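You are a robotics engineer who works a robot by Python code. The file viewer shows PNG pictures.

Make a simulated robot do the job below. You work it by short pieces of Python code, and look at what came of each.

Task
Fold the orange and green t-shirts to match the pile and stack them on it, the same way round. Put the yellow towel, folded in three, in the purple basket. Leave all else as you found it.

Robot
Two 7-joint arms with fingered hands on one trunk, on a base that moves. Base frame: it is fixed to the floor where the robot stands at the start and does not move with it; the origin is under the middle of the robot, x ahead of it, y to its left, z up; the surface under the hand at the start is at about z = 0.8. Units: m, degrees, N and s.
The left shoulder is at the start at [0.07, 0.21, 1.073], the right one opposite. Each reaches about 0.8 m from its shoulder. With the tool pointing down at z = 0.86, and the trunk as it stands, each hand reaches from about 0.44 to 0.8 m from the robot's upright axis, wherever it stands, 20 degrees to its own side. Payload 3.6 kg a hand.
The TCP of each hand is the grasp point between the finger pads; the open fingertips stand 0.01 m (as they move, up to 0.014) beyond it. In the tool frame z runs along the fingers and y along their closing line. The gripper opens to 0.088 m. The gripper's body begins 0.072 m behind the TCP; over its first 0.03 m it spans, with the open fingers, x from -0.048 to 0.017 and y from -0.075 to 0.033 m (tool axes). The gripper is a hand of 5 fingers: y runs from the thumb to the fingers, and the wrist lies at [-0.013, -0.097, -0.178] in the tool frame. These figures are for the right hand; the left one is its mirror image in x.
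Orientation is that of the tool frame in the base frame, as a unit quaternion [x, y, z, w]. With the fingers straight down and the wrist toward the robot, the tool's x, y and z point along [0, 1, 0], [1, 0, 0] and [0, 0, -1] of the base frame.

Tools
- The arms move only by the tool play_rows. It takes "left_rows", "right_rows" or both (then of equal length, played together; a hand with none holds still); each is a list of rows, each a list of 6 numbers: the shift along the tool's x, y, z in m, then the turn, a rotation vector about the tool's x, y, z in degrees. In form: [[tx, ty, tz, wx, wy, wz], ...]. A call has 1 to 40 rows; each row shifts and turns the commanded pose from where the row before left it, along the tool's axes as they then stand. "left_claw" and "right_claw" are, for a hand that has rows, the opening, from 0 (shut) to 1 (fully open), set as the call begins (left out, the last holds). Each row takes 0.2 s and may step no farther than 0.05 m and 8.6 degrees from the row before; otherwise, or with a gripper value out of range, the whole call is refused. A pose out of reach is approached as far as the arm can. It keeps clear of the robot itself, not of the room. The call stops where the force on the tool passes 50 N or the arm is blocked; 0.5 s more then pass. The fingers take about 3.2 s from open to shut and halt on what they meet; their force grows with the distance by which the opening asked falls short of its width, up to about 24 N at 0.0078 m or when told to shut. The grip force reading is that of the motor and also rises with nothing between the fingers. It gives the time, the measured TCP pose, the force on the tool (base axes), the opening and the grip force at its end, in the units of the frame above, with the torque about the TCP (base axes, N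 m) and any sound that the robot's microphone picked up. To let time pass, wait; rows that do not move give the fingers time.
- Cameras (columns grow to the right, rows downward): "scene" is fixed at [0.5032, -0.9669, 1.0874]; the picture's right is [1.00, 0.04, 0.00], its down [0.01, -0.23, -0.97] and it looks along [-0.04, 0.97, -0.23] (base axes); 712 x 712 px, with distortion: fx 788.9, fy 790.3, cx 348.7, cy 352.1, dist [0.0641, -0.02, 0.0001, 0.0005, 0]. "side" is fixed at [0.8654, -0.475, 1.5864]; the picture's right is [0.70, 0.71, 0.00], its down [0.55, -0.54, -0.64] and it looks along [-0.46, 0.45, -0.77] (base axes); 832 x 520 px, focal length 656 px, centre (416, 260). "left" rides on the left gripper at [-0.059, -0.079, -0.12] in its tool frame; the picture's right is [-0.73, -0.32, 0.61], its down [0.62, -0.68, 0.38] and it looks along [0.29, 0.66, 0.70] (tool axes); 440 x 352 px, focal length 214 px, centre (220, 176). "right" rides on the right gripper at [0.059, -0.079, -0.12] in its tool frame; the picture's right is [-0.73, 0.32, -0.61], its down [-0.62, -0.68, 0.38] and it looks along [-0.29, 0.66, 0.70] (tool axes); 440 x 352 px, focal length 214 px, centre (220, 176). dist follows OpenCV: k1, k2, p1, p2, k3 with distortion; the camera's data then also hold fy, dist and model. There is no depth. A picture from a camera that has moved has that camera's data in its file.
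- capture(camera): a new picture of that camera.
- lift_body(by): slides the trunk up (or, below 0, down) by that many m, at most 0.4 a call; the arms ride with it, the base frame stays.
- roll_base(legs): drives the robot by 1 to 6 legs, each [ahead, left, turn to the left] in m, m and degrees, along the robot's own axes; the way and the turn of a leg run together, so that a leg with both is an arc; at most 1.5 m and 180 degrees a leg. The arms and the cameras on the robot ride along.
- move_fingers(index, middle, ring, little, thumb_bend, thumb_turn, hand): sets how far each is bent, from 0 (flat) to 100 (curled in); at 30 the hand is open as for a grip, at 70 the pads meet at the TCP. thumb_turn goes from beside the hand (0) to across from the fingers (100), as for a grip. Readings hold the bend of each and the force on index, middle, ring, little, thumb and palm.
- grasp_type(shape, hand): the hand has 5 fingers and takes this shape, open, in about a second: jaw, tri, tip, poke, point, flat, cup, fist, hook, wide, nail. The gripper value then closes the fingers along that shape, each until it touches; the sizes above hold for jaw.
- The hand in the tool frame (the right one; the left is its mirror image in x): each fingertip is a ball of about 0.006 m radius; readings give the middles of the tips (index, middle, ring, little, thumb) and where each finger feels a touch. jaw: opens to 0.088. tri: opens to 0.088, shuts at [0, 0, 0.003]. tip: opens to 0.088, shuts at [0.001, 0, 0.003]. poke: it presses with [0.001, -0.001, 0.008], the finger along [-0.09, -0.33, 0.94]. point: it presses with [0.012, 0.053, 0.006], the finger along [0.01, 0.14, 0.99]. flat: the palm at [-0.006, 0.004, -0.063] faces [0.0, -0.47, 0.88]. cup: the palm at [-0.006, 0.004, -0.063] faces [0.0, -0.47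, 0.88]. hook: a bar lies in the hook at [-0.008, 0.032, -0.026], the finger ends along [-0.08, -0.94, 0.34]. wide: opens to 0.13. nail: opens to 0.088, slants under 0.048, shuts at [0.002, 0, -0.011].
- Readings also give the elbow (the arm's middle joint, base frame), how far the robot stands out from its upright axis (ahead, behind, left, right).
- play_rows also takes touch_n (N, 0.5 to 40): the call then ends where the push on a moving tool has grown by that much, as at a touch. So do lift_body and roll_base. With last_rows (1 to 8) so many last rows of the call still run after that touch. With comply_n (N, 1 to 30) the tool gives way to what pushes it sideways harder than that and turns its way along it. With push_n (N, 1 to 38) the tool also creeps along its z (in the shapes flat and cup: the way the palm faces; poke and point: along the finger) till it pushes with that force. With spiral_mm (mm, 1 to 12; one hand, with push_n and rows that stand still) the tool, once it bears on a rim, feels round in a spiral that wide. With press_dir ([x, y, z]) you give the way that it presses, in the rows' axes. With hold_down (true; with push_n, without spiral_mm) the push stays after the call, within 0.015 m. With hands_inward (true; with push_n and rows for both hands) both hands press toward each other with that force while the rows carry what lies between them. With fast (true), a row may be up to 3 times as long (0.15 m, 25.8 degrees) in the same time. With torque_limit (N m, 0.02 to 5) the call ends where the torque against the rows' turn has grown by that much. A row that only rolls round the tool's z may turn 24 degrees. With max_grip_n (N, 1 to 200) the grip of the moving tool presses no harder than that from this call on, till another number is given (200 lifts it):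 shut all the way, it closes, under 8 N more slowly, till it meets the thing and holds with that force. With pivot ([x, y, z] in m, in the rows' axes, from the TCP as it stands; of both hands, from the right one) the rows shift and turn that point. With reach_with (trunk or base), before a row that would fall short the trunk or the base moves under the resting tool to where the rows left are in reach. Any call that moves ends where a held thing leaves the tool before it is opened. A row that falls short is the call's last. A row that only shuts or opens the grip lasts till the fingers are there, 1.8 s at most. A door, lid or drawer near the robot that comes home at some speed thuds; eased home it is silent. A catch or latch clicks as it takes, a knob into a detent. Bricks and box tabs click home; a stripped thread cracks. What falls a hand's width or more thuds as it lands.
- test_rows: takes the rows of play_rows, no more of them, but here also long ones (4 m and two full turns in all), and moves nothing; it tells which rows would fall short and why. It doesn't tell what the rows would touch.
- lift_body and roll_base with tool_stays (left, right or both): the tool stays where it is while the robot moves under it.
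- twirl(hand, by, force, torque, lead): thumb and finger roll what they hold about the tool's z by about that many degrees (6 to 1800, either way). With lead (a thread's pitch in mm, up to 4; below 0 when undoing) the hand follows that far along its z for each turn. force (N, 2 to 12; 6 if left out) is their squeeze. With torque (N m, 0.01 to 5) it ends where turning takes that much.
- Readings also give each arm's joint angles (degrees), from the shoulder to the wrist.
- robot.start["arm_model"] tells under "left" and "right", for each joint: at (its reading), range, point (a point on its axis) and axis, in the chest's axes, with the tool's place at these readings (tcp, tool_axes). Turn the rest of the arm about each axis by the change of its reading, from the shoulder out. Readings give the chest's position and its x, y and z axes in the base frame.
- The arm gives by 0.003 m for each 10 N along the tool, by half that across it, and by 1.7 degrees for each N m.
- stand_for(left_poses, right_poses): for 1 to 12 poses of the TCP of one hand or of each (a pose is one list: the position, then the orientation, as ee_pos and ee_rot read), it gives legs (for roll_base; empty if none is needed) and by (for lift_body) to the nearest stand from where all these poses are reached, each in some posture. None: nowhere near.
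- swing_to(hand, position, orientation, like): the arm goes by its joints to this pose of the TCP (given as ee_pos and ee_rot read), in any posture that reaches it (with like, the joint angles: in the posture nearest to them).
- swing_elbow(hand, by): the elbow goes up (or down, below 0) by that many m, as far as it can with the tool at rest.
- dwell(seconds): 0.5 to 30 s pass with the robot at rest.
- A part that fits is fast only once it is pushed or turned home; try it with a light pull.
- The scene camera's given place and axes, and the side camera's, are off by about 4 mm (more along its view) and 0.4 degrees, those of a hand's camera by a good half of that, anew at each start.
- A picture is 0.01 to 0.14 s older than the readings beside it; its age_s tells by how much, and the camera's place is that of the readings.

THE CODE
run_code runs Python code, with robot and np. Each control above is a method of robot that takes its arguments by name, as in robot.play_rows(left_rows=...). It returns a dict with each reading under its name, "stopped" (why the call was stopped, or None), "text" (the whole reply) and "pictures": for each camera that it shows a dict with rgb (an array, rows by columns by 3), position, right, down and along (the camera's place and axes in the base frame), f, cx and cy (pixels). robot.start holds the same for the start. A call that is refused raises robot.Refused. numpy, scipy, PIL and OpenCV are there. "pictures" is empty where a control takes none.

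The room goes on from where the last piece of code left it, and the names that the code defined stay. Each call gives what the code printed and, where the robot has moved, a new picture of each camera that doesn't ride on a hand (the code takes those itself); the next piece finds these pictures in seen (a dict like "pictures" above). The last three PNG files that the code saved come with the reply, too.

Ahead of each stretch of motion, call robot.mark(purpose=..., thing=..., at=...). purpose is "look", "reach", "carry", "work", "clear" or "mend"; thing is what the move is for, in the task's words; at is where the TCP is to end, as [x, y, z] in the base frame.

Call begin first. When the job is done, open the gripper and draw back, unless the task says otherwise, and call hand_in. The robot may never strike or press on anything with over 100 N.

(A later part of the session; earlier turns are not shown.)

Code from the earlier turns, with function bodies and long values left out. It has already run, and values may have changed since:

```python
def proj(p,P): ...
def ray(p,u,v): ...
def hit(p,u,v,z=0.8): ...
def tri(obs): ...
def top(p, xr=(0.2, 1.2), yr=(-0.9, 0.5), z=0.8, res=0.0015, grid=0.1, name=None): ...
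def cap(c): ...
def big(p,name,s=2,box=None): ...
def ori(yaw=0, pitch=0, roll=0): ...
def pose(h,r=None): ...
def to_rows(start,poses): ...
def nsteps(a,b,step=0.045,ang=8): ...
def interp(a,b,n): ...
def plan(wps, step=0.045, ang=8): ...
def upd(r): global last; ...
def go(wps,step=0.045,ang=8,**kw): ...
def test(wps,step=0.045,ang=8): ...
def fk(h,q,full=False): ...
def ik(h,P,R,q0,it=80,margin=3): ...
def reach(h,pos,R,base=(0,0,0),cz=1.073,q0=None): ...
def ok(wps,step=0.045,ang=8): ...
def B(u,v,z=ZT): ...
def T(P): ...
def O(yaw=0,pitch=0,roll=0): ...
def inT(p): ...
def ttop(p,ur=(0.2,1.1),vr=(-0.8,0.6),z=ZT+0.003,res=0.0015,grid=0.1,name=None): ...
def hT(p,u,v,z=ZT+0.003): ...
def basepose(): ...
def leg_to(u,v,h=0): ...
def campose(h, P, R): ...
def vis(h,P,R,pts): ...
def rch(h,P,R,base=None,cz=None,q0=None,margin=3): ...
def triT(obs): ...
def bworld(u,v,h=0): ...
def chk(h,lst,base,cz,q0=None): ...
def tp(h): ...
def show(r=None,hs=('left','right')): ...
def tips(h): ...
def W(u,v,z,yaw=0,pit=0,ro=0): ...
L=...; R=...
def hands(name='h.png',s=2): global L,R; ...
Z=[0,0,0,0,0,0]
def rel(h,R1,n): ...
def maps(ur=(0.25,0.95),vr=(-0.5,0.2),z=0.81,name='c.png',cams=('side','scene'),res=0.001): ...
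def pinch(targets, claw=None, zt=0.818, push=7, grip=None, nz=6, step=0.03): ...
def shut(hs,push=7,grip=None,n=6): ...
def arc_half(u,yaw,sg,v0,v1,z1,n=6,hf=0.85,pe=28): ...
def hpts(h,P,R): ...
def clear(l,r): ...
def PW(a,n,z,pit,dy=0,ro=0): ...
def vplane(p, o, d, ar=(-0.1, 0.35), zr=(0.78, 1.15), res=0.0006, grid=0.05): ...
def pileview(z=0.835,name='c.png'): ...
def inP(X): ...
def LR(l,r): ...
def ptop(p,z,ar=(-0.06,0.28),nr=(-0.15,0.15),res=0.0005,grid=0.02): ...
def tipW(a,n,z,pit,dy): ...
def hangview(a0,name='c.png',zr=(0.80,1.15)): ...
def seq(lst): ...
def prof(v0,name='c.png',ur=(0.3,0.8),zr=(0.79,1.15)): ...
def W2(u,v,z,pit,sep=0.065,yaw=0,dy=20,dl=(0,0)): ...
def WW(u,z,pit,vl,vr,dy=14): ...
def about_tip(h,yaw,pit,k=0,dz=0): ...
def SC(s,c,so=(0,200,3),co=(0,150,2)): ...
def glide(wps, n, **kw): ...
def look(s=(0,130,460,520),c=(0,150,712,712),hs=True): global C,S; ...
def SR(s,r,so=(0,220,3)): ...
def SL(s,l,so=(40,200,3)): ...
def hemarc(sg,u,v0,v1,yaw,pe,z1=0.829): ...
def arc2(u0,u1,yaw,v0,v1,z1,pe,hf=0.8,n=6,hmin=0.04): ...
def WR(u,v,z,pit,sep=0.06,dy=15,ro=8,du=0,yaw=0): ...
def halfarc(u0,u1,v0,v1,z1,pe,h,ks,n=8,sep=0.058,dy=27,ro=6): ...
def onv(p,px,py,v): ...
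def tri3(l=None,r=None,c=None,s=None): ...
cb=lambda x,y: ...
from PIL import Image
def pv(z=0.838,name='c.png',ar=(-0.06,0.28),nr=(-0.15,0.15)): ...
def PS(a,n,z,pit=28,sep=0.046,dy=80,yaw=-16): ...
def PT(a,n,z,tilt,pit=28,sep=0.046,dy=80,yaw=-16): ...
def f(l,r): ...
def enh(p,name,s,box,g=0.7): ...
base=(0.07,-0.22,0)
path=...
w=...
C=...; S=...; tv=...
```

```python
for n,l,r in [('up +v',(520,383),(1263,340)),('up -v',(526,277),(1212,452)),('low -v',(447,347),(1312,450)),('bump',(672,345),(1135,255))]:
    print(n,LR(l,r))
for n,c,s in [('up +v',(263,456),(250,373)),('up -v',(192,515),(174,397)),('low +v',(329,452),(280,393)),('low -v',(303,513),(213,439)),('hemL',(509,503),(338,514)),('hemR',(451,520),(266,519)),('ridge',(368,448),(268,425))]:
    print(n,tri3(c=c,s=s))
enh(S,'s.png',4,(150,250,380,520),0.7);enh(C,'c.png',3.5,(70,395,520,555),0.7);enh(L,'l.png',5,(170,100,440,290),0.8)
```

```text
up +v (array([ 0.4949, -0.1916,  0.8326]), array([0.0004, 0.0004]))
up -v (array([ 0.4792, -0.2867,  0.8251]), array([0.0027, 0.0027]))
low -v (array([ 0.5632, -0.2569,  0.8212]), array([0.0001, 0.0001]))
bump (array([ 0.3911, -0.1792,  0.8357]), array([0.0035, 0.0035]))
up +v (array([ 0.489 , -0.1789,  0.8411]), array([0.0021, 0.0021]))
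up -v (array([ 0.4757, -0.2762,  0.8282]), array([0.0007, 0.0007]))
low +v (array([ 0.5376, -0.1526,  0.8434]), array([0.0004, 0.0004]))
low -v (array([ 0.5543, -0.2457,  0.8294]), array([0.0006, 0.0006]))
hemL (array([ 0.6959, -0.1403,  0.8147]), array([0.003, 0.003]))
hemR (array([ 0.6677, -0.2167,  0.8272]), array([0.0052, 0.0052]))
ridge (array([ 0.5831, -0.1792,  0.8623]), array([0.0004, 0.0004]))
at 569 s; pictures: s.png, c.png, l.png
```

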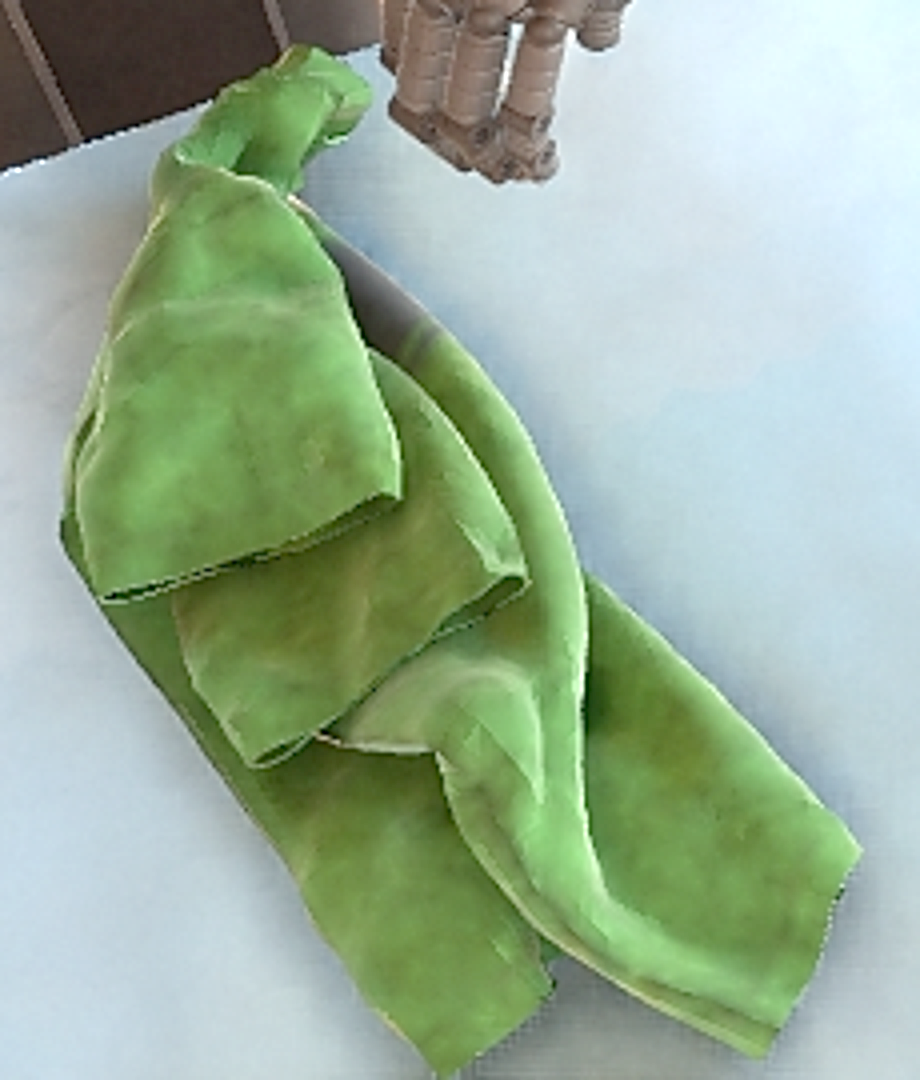

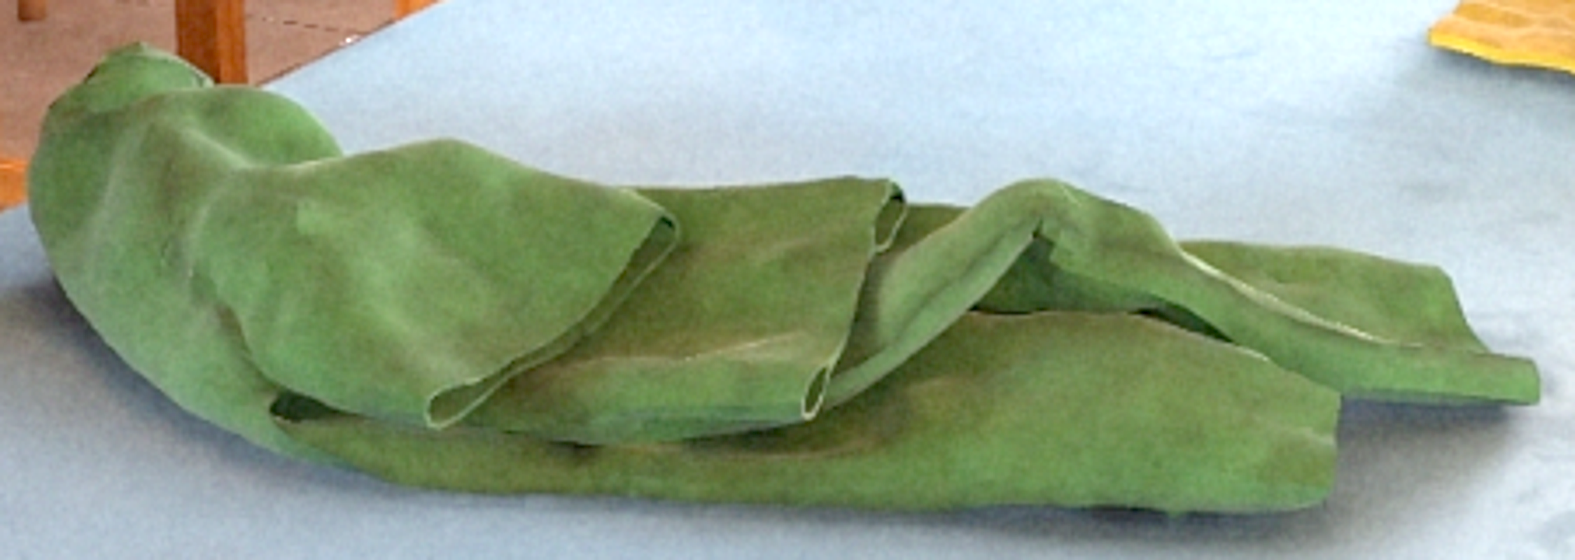

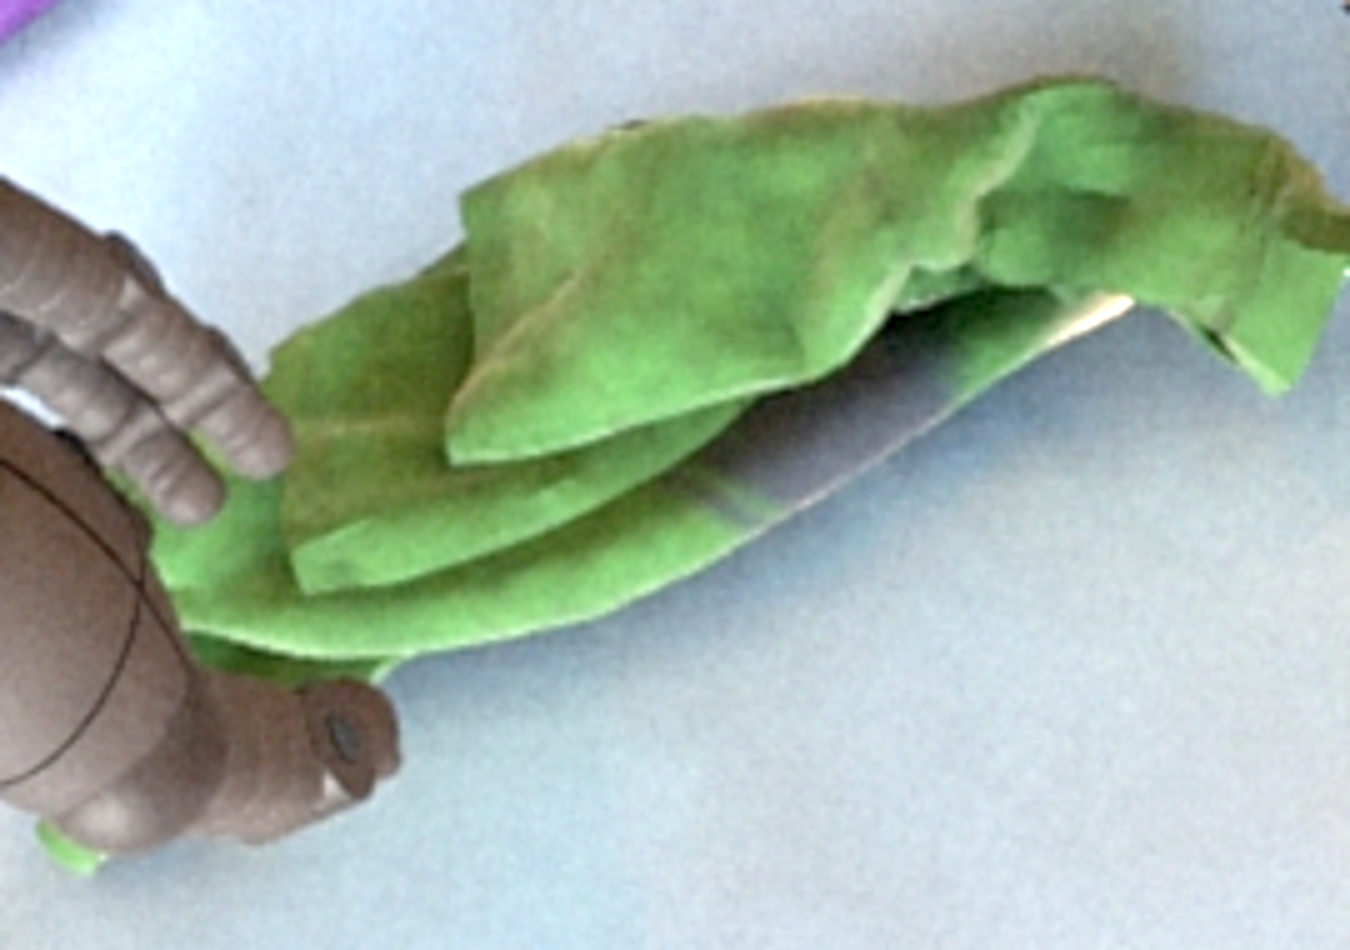

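```python
w={'left':[W(0.44,-0.075,0.865,-80,28)],'right':[W(0.39,-0.215,0.91,80,-15)]}
print(clear((0.44,-0.075,0.865,-80,28),(0.39,-0.193,0.835,80,-15)))
if ok(w,0.03):
    robot.mark(purpose='reach',thing='green t-shirt',at=list(B(0.39,-0.195,0.835)))
    go(w,0.03,left_claw=0.45,right_claw=0.5)
    hands();S=cap('side');C=cap('scene');enh(L,'l.png',4,(170,100,440,300),0.8);enh(R,'r.png',4,(0,100,270,300),0.7)
```

```text
Traceback (most recent call last):
  File "code177", line 2, in <module>
    print(clear((0.44,-0.075,0.865,-80,28),(0.39,-0.193,0.835,80,-15)))
          ~~~~~^^^^^^^^^^^^^^^^^^^^^^^^^^^^^^^^^^^^^^^^^^^^^^^^^^^^^^^
  File "code29", line 8, in clear
    a,ra=hpts('left',*l);b,rb=hpts('right',*r)
         ~~~~^^^^^^^^^^^
TypeError: hpts() takes 3 positional arguments but 6 were given
at 569 s; pictures: none, as the robot has not moved
```

```python
w={'left':[W(0.44,-0.075,0.865,-80,28)],'right':[W(0.39,-0.215,0.91,80,-15)]}
print(clear(W(0.44,-0.075,0.865,-80,28),W(0.39,-0.193,0.835,80,-15)))
if ok(w,0.03):
    robot.mark(purpose='reach',thing='green t-shirt',at=list(B(0.39,-0.195,0.835)))
    go(w,0.03,left_claw=0.45,right_claw=0.5)
    hands();S=cap('side');C=cap('scene');enh(L,'l.png',4,(170,100,440,300),0.8);enh(R,'r.png',4,(0,100,270,300),0.7)
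```

```text
0.06
t 570.9 stopped None base [ 0.075 -0.211  0.05 ] cz 1.3989
  left [ 0.4391 -0.0747  0.8651] F [ 0.4 -1.8  0.2] open 0.0389 g 0.2 ff [0.1, 0.0, 0.1, 0.0, 0.0, 0.1] q [14, 42, -56, 74, 135, -44, -117]
  right [ 0.389  -0.2136  0.9103] F [ 0.3 -0.1  0.8] open 0.0436 g 0.1 ff [0.1, 0.0, 0.0, 0.1, 0.0, 0.0] q [38, 28, -87, 104, 41, -58, -1]
at 571 s; pictures: scene, side, h.png, l.png, r.png
```

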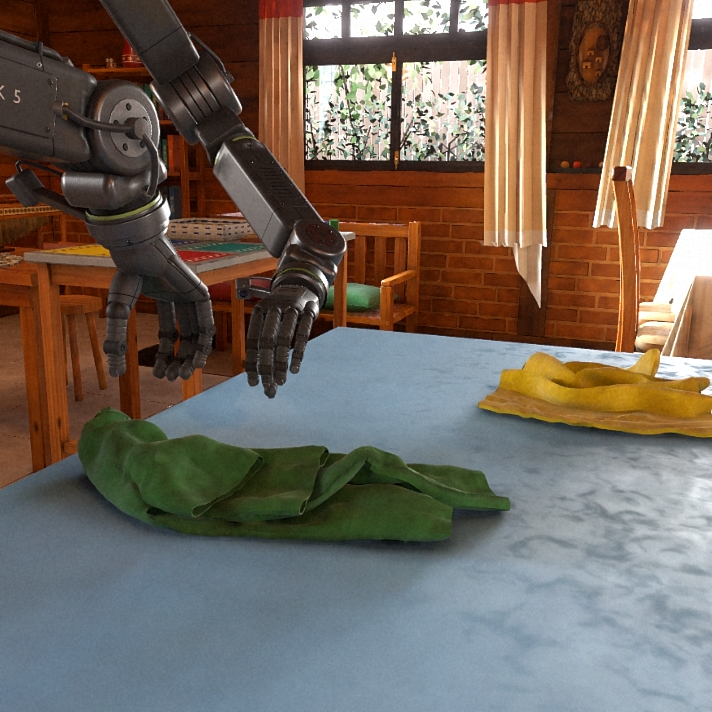

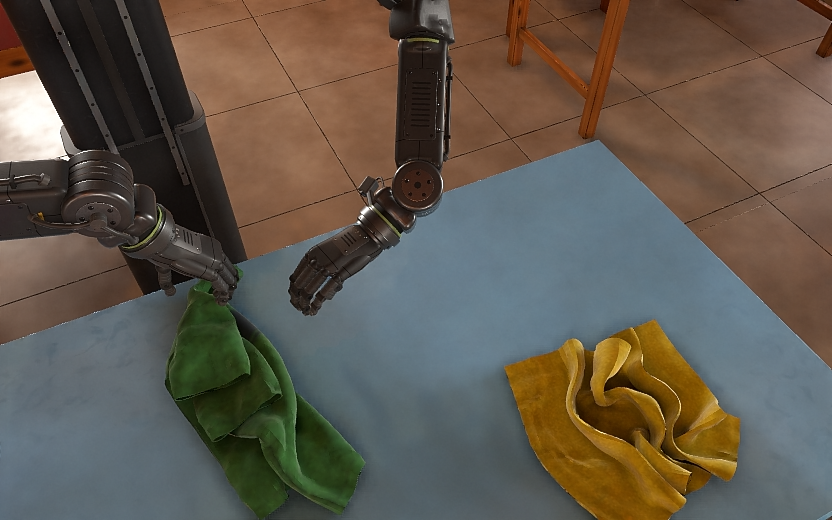

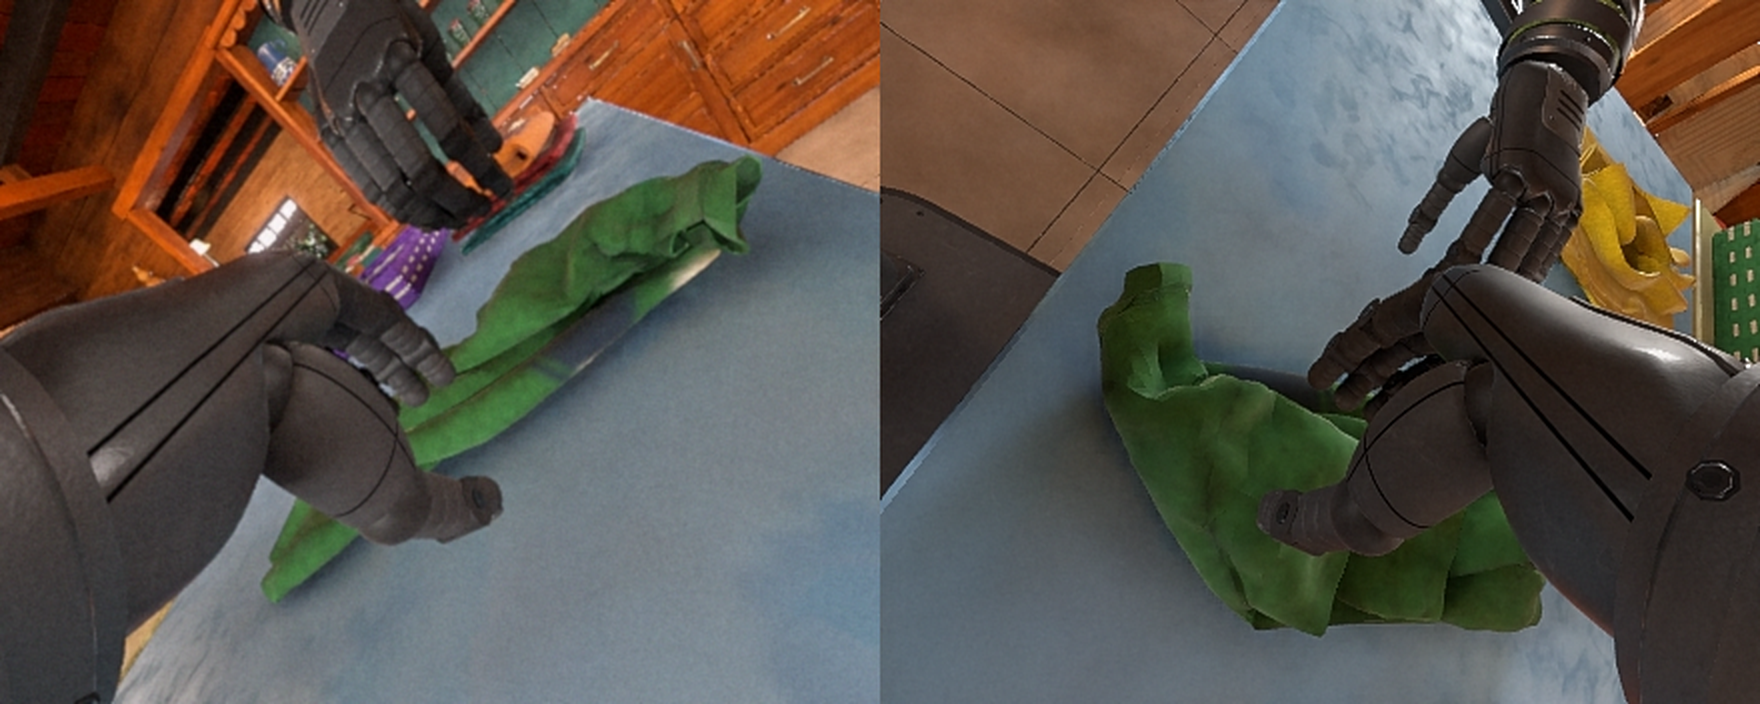

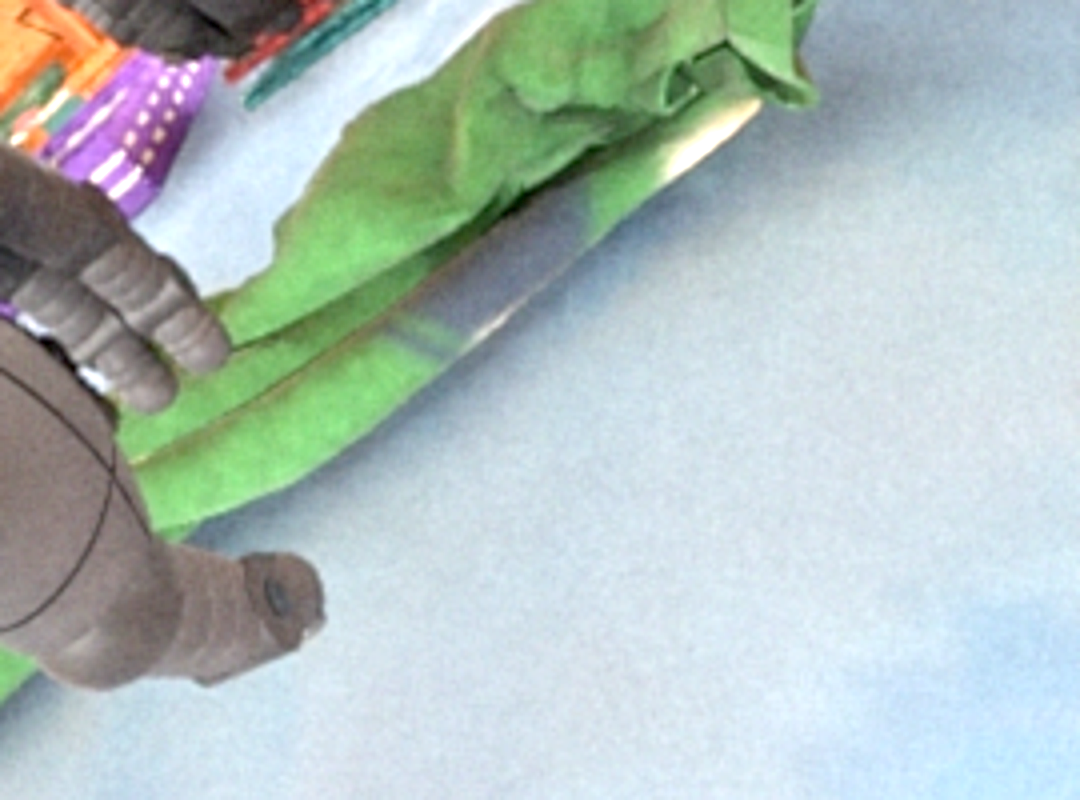

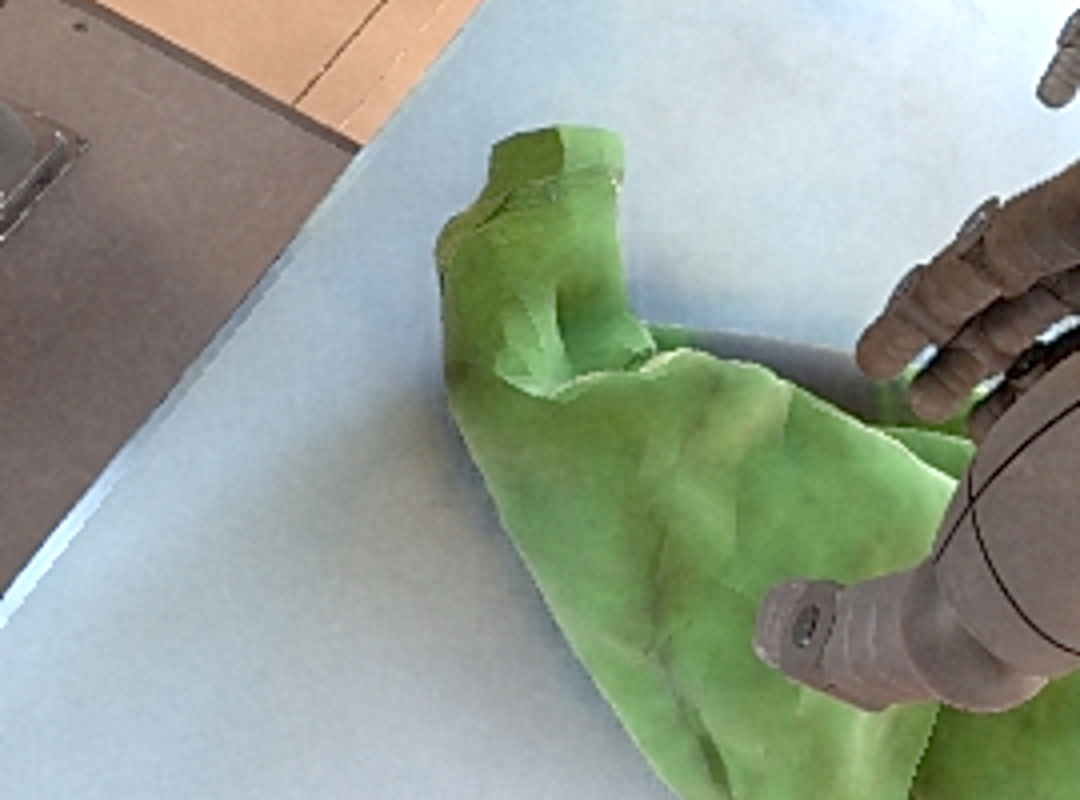

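```python
g=lambda l,r: triT([(L,170+l[0]/4,100+l[1]/4),(R,r[0]/4,100+r[1]/4)])
print(g((470,205),(780,380)));print(g((455,150),(750,470)));print(g((400,335),(880,400)));print(g((590,200),(710,340)))
for p in [(505,195),(400,265),(480,235),(430,280),(345,130),(460,120)]:
    print(p,[np.round(onv(L,170+p[0]/4,100+p[1]/4,v),3).tolist() for v in (-0.17,-0.18,-0.2,-0.22)])
tv((0.29,0.52),(-0.3,-0.12),0.835,0.0003,[L,R,S])
```

```text
(array([ 0.3968, -0.1811,  0.8295]), array([0.0003, 0.0003]))
(array([ 0.3956, -0.208 ,  0.8349]), array([0.0017, 0.0017]))
(array([ 0.4331, -0.1672,  0.8155]), array([0.0013, 0.0013]))
(array([ 0.3748, -0.1758,  0.8143]), array([0.0032, 0.0032]))
(505, 195) [[0.386, -0.17, 0.831], [0.388, -0.18, 0.827], [0.39, -0.2, 0.817], [0.393, -0.22, 0.807]]
(400, 265) [[0.419, -0.17, 0.832], [0.422, -0.18, 0.827], [0.427, -0.2, 0.817], [0.433, -0.22, 0.807]]
(480, 235) [[0.398, -0.17, 0.826], [0.399, -0.18, 0.821], [0.403, -0.2, 0.81], [0.407, -0.22, 0.8]]
(430, 280) [[0.416, -0.17, 0.823], [0.418, -0.18, 0.818], [0.424, -0.2, 0.807], [0.429, -0.22, 0.796]]
(345, 130) [[0.406, -0.17, 0.872], [0.408, -0.18, 0.869], [0.413, -0.2, 0.863], [0.417, -0.22, 0.857]]
(460, 120) [[0.383, -0.17, 0.855], [0.385, -0.18, 0.851], [0.387, -0.2, 0.844], [0.389, -0.22, 0.837]]
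at 571 s; pictures: c.png
```

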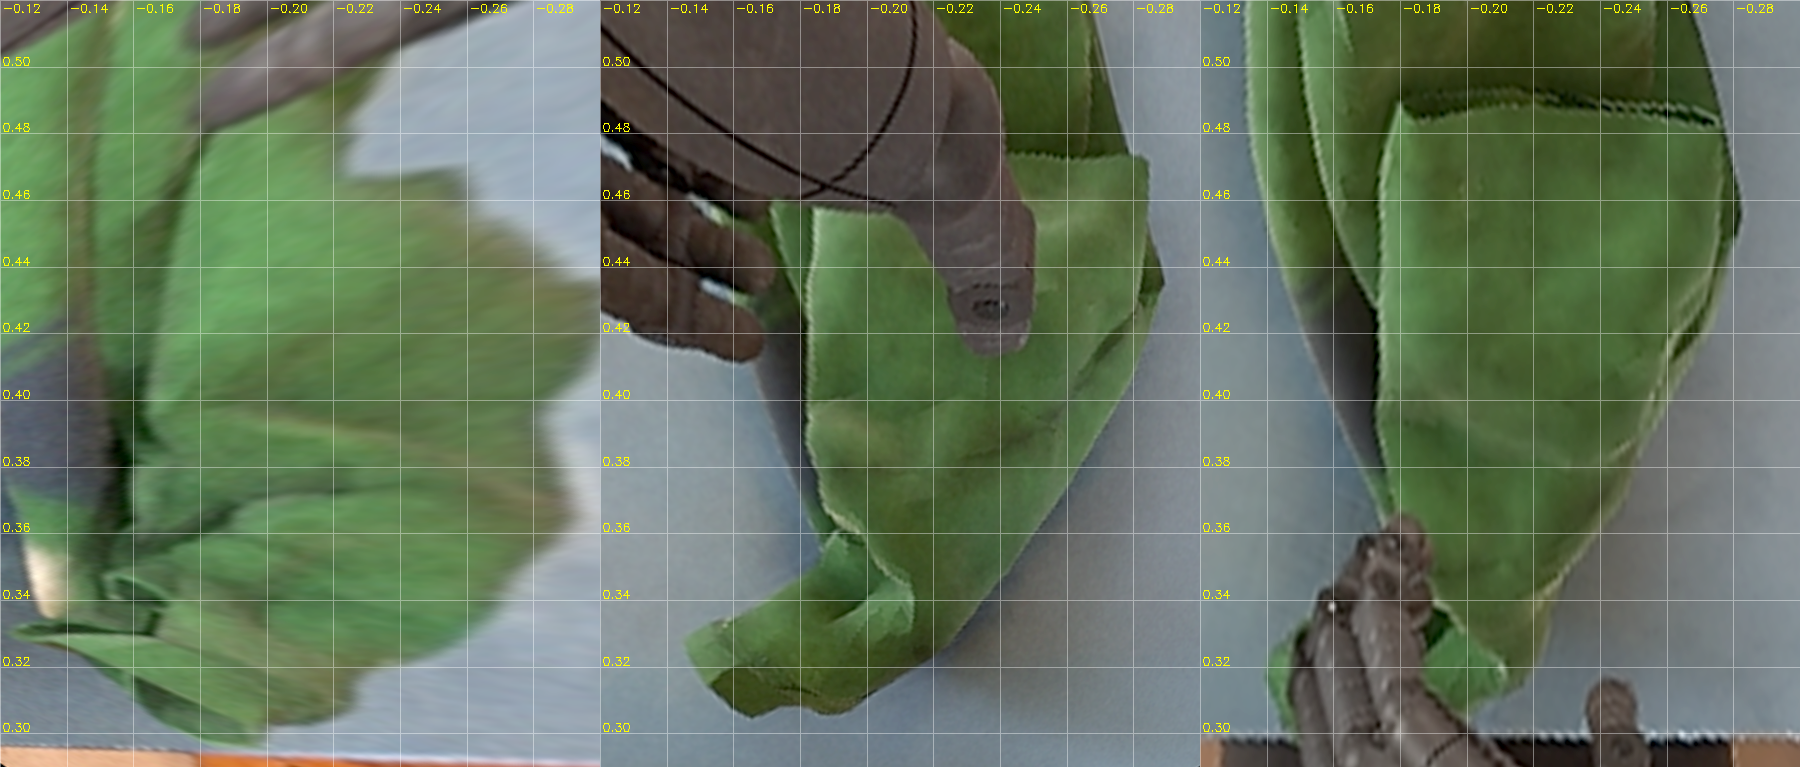

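```python
w={'right':[W(0.393,-0.197,0.86,84,-15),W(0.393,-0.198,0.833,84,-15)]}
if ok(w,0.02):
    go(w,0.02)
    print(tips('right'))
    upd(robot.play_rows(right_rows=[Z]*3,right_claw=0,max_grip_n=14));show(hs=('right',))
    hands();enh(L,'l.png',4,(170,50,440,250),0.8)
```

```text
t 572.5 stopped None base [ 0.075 -0.211  0.05 ] cz 1.3989
  right [ 0.3938 -0.1998  0.8326] F [-0.3  0.4  0.5] open 0.0436 g 0.0 ff [0.0, 0.1, 0.0, 0.0, 0.0, 0.0] q [35, 20, -90, 85, 42, -48, -11]
[[ 0.3912 -0.1739  0.822 ]
 [ 0.4066 -0.1748  0.8232]
 [ 0.4193 -0.1744  0.8253]
 [ 0.4335 -0.1719  0.8354]
 [ 0.3909 -0.2278  0.8386]]
t 575.5 stopped None base [ 0.075 -0.211  0.05 ] cz 1.3989
  right [ 0.3937 -0.2     0.8327] F [-0.1  0.2  0.5] open 0.0 g 14.2 ff [0.1, 0.0, 0.1, 0.0, 0.0, 0.1] q [35, 20, -90, 85, 41, -48, -11]
at 576 s; pictures: scene, side, h.png, l.png
```

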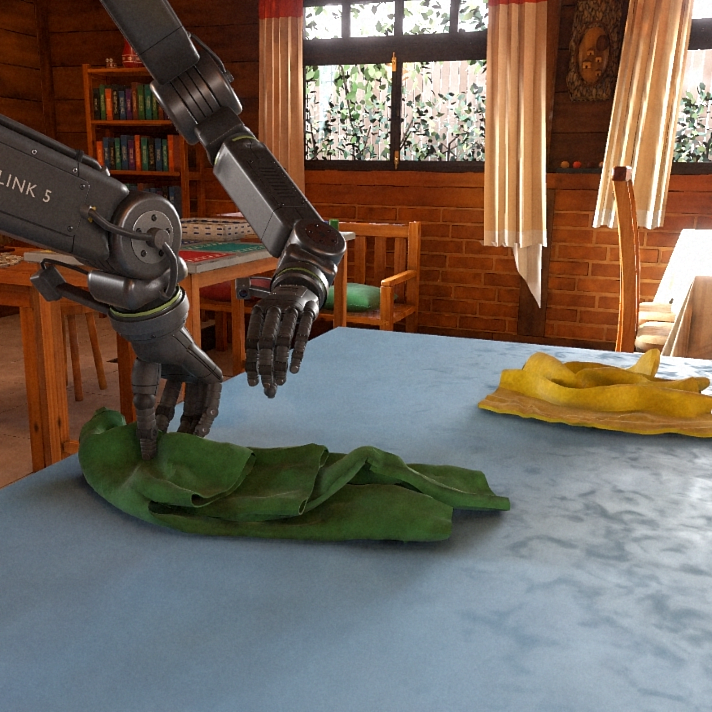

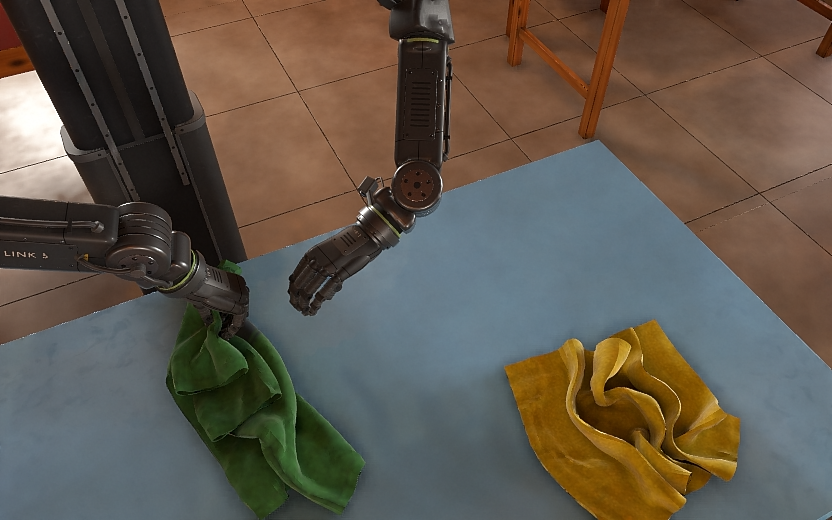

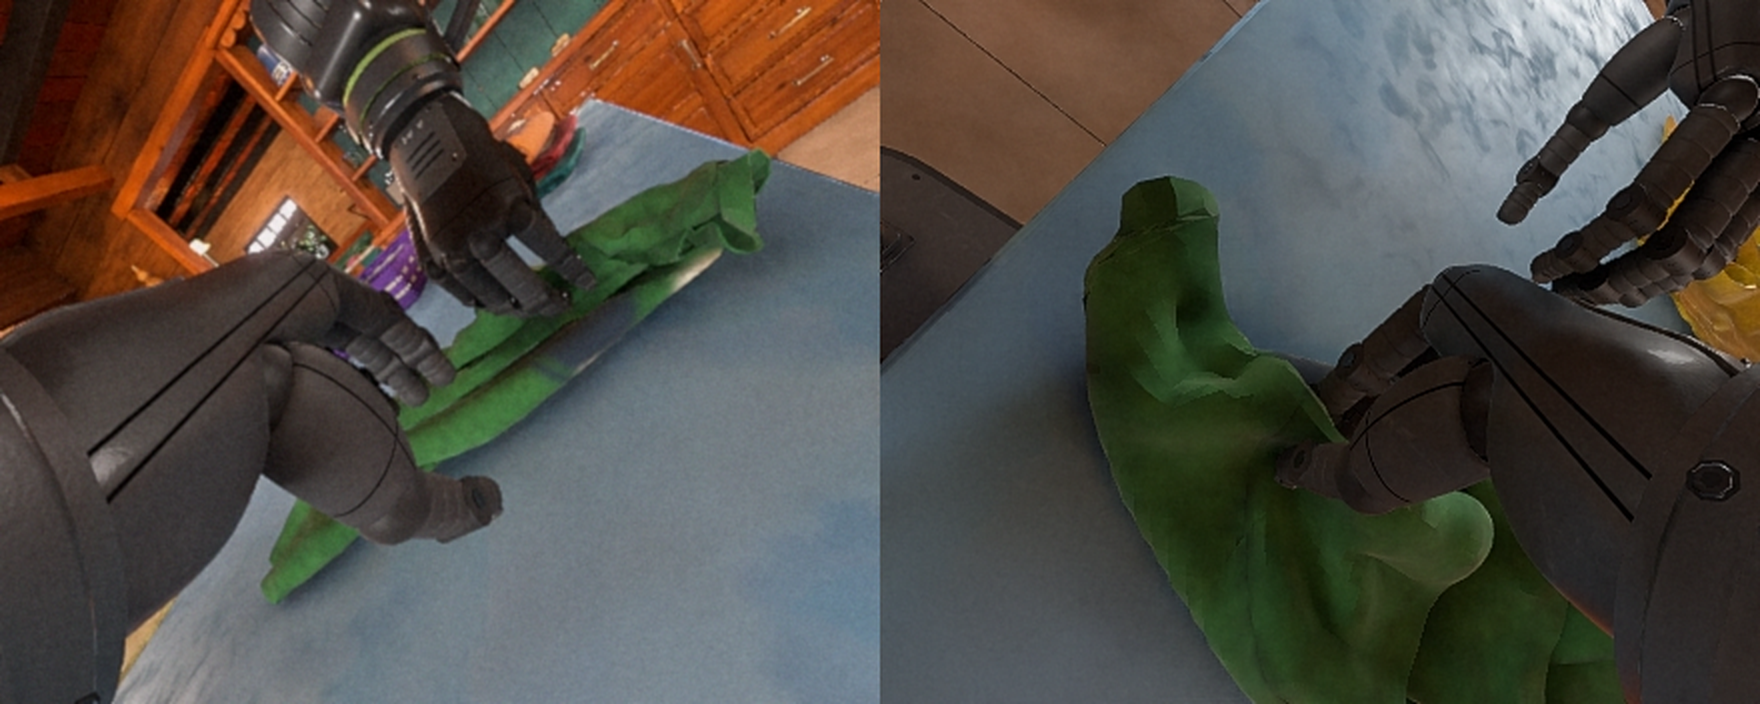

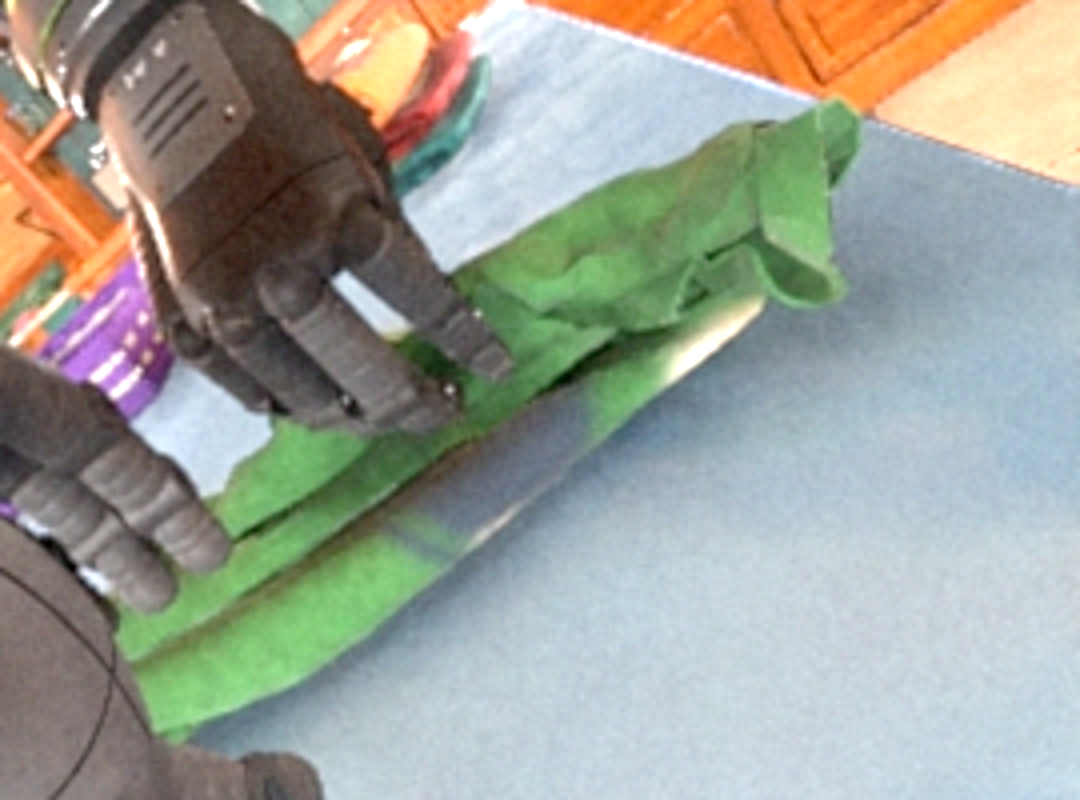

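```python
w={'right':[W(0.395,-0.215,0.875,80,-10),W(0.40,-0.27,0.905,70,0),W(0.405,-0.335,0.89,60,10)],
   'left':[pose('left'),W(0.44,-0.09,0.875,-80,24),W(0.44,-0.11,0.88,-80,18)]}
if ok(w,0.025):
    robot.mark(purpose='work',thing='green t-shirt',at=list(B(0.405,-0.335,0.89)))
    go(w,0.025)
    hands();S=cap('side');C=cap('scene');enh(S,'s.png',4,(110,250,380,520),0.7);tv((0.29,0.6),(-0.32,-0.1),0.825,0.0004,[L,R,S])
```

```text
t 578.4 stopped None base [ 0.075 -0.211  0.05 ] cz 1.3993
  right [ 0.4048 -0.3349  0.8899] F [ 1.  -0.6 -0.7] open 0.0 g 14.5 ff [0.0, 0.1, 0.1, 0.1, 0.1, 0.1] q [19, 54, -75, 106, 36, -14, 1]
  left [ 0.4396 -0.111   0.8802] F [-0.  -1.2 -0.7] open 0.0389 g 0.1 ff [0.0, 0.0, 0.1, 0.1, 0.0, 0.0] q [26, 46, -74, 87, 119, -26, -92]
at 578 s; pictures: scene, side, h.png, s.png, c.png
```

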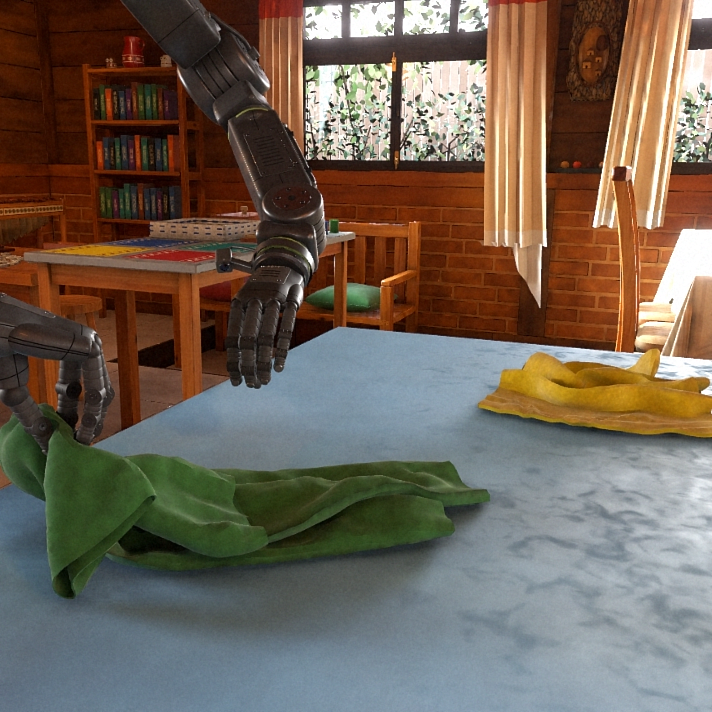

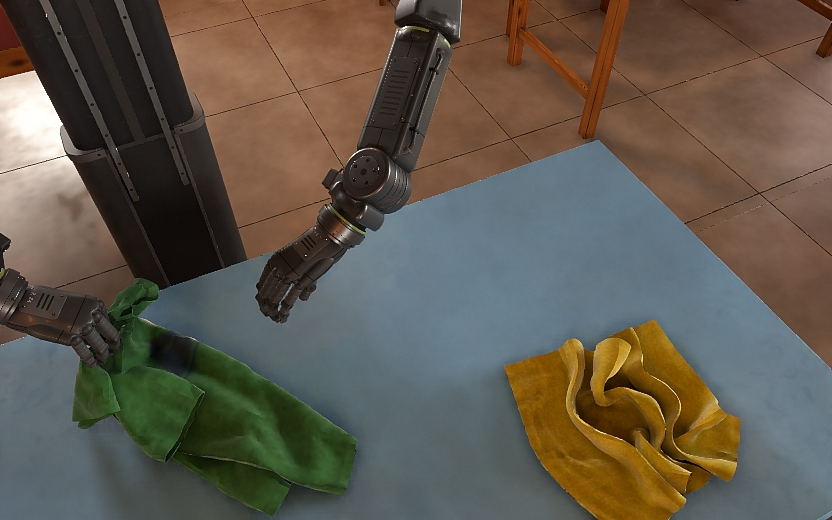

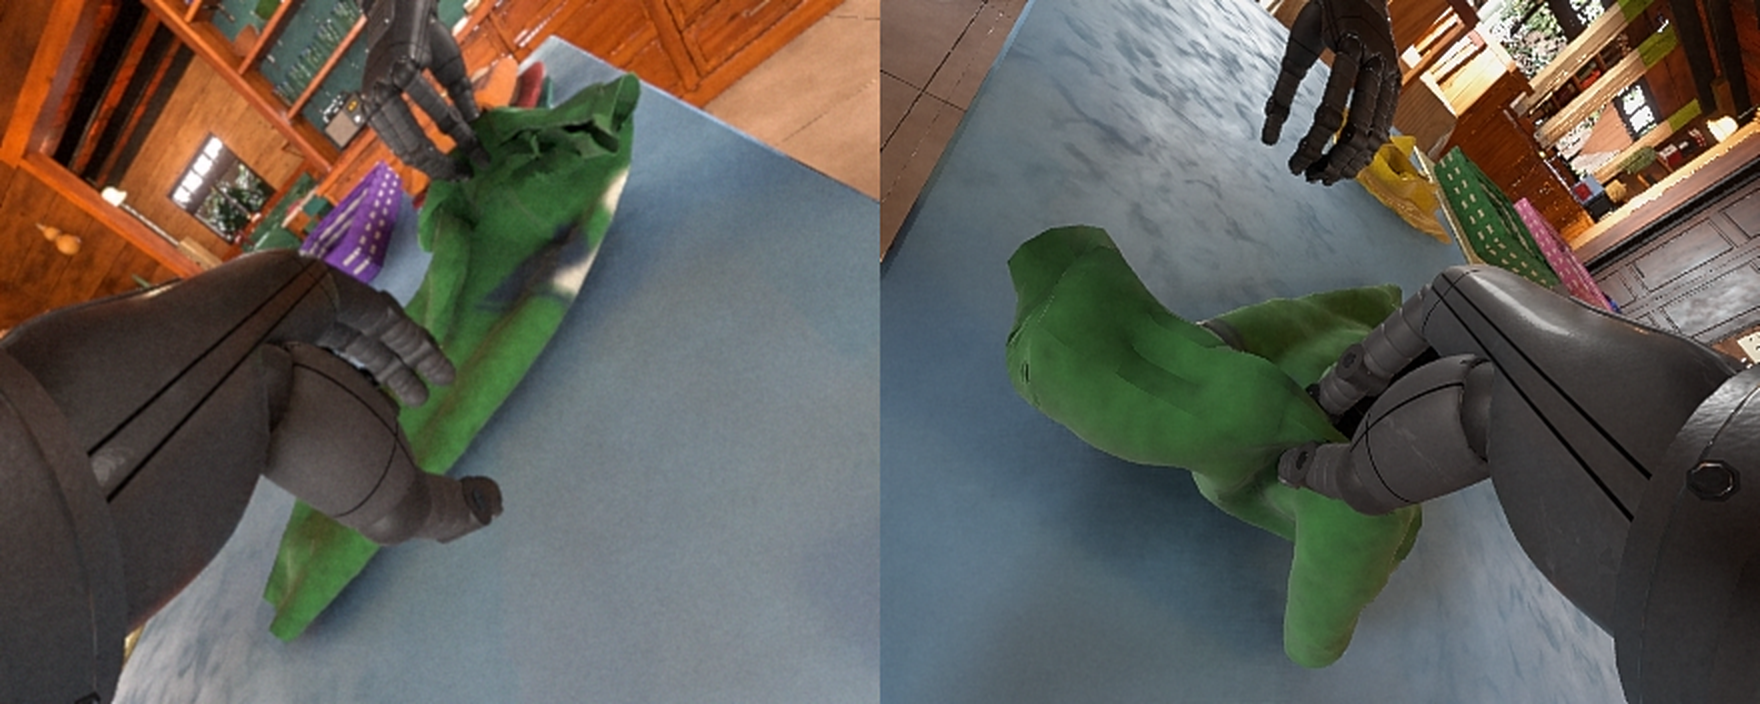

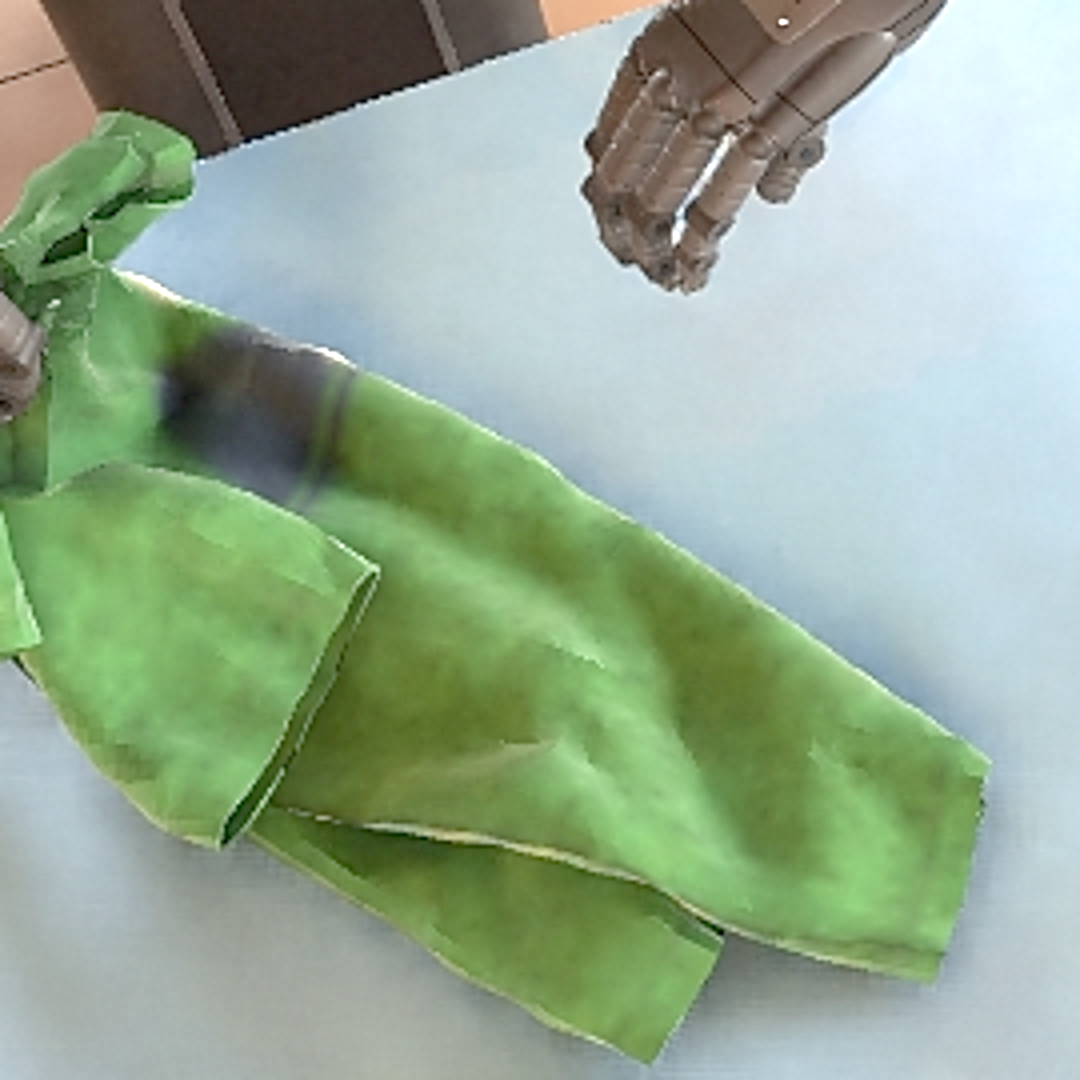

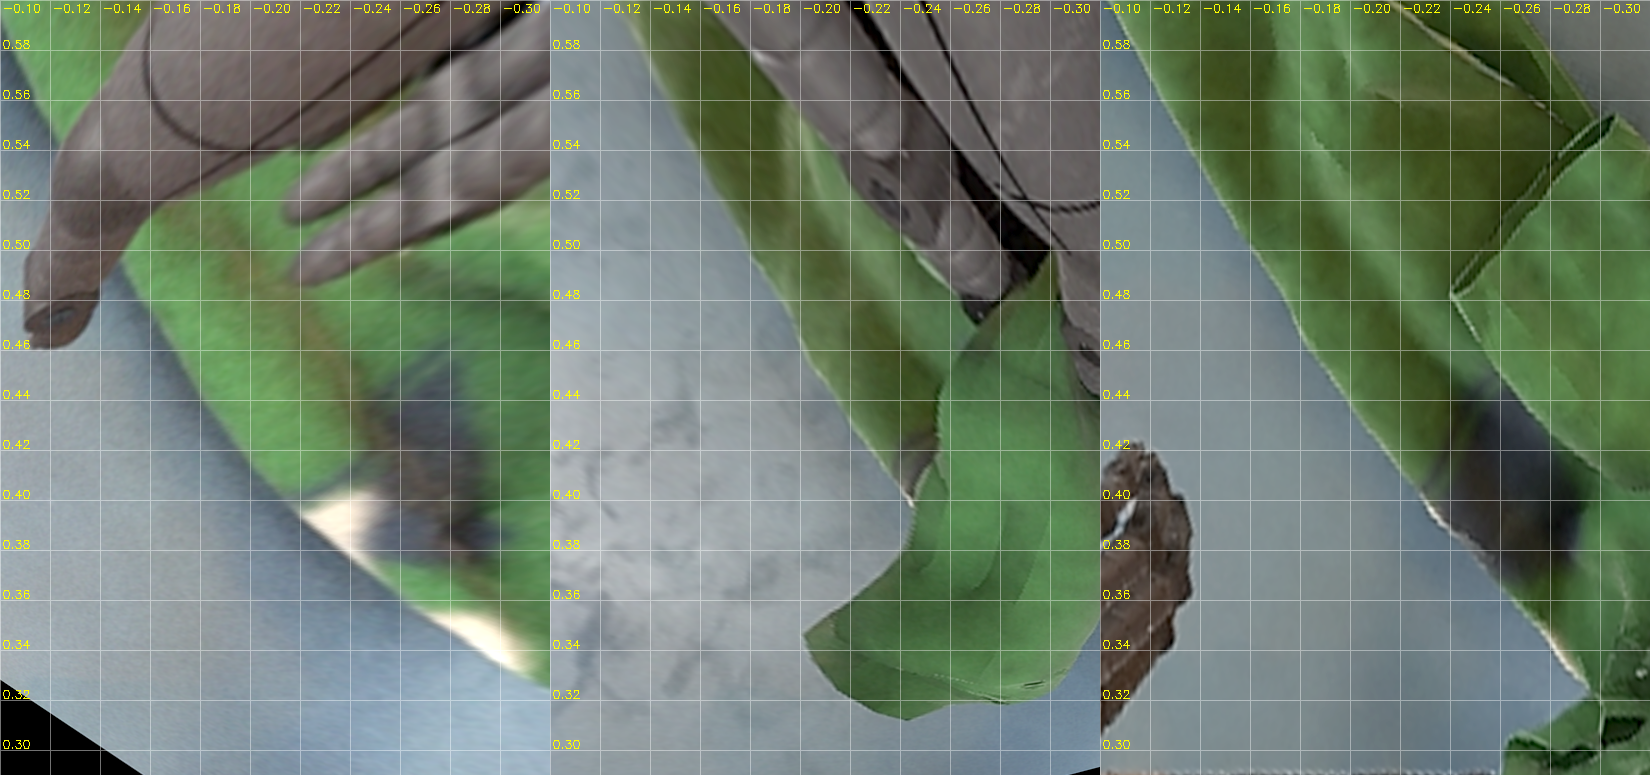

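```python
enh(C,'c.png',4,(0,390,330,610),0.7);enh(L,'l.png',6,(170,20,340,200),0.7)
print(tri3(c=(233,478),s=(204.5,392.5)),tri3(c=(267,541),s=(165,462)),tri3(c=(153,454),s=(140,366)),tri3(c=(156,494),s=(119,411)))
for h in ('left','right'):
    print(tips(h))
```

```text
(array([ 0.4934, -0.2387,  0.8445]), array([0.0022, 0.0022])) (array([ 0.5567, -0.305 ,  0.833 ]), array([0.0024, 0.0024])) (array([ 0.4549, -0.2958,  0.8832]), array([0.0037, 0.0037])) (array([ 0.4894, -0.3349,  0.8695]), array([0.0024, 0.0024]))
[[ 0.4393 -0.1361  0.8846]
 [ 0.4543 -0.1345  0.8847]
 [ 0.4669 -0.131   0.8879]
 [ 0.4789 -0.1275  0.8986]
 [ 0.4349 -0.0874  0.871 ]]
[[ 0.4003 -0.3292  0.8876]
 [ 0.4151 -0.3359  0.8864]
 [ 0.4257 -0.3462  0.8889]
 [ 0.4354 -0.3544  0.8993]
 [ 0.3996 -0.346   0.8849]]
at 578 s; pictures: c.png, l.png
```

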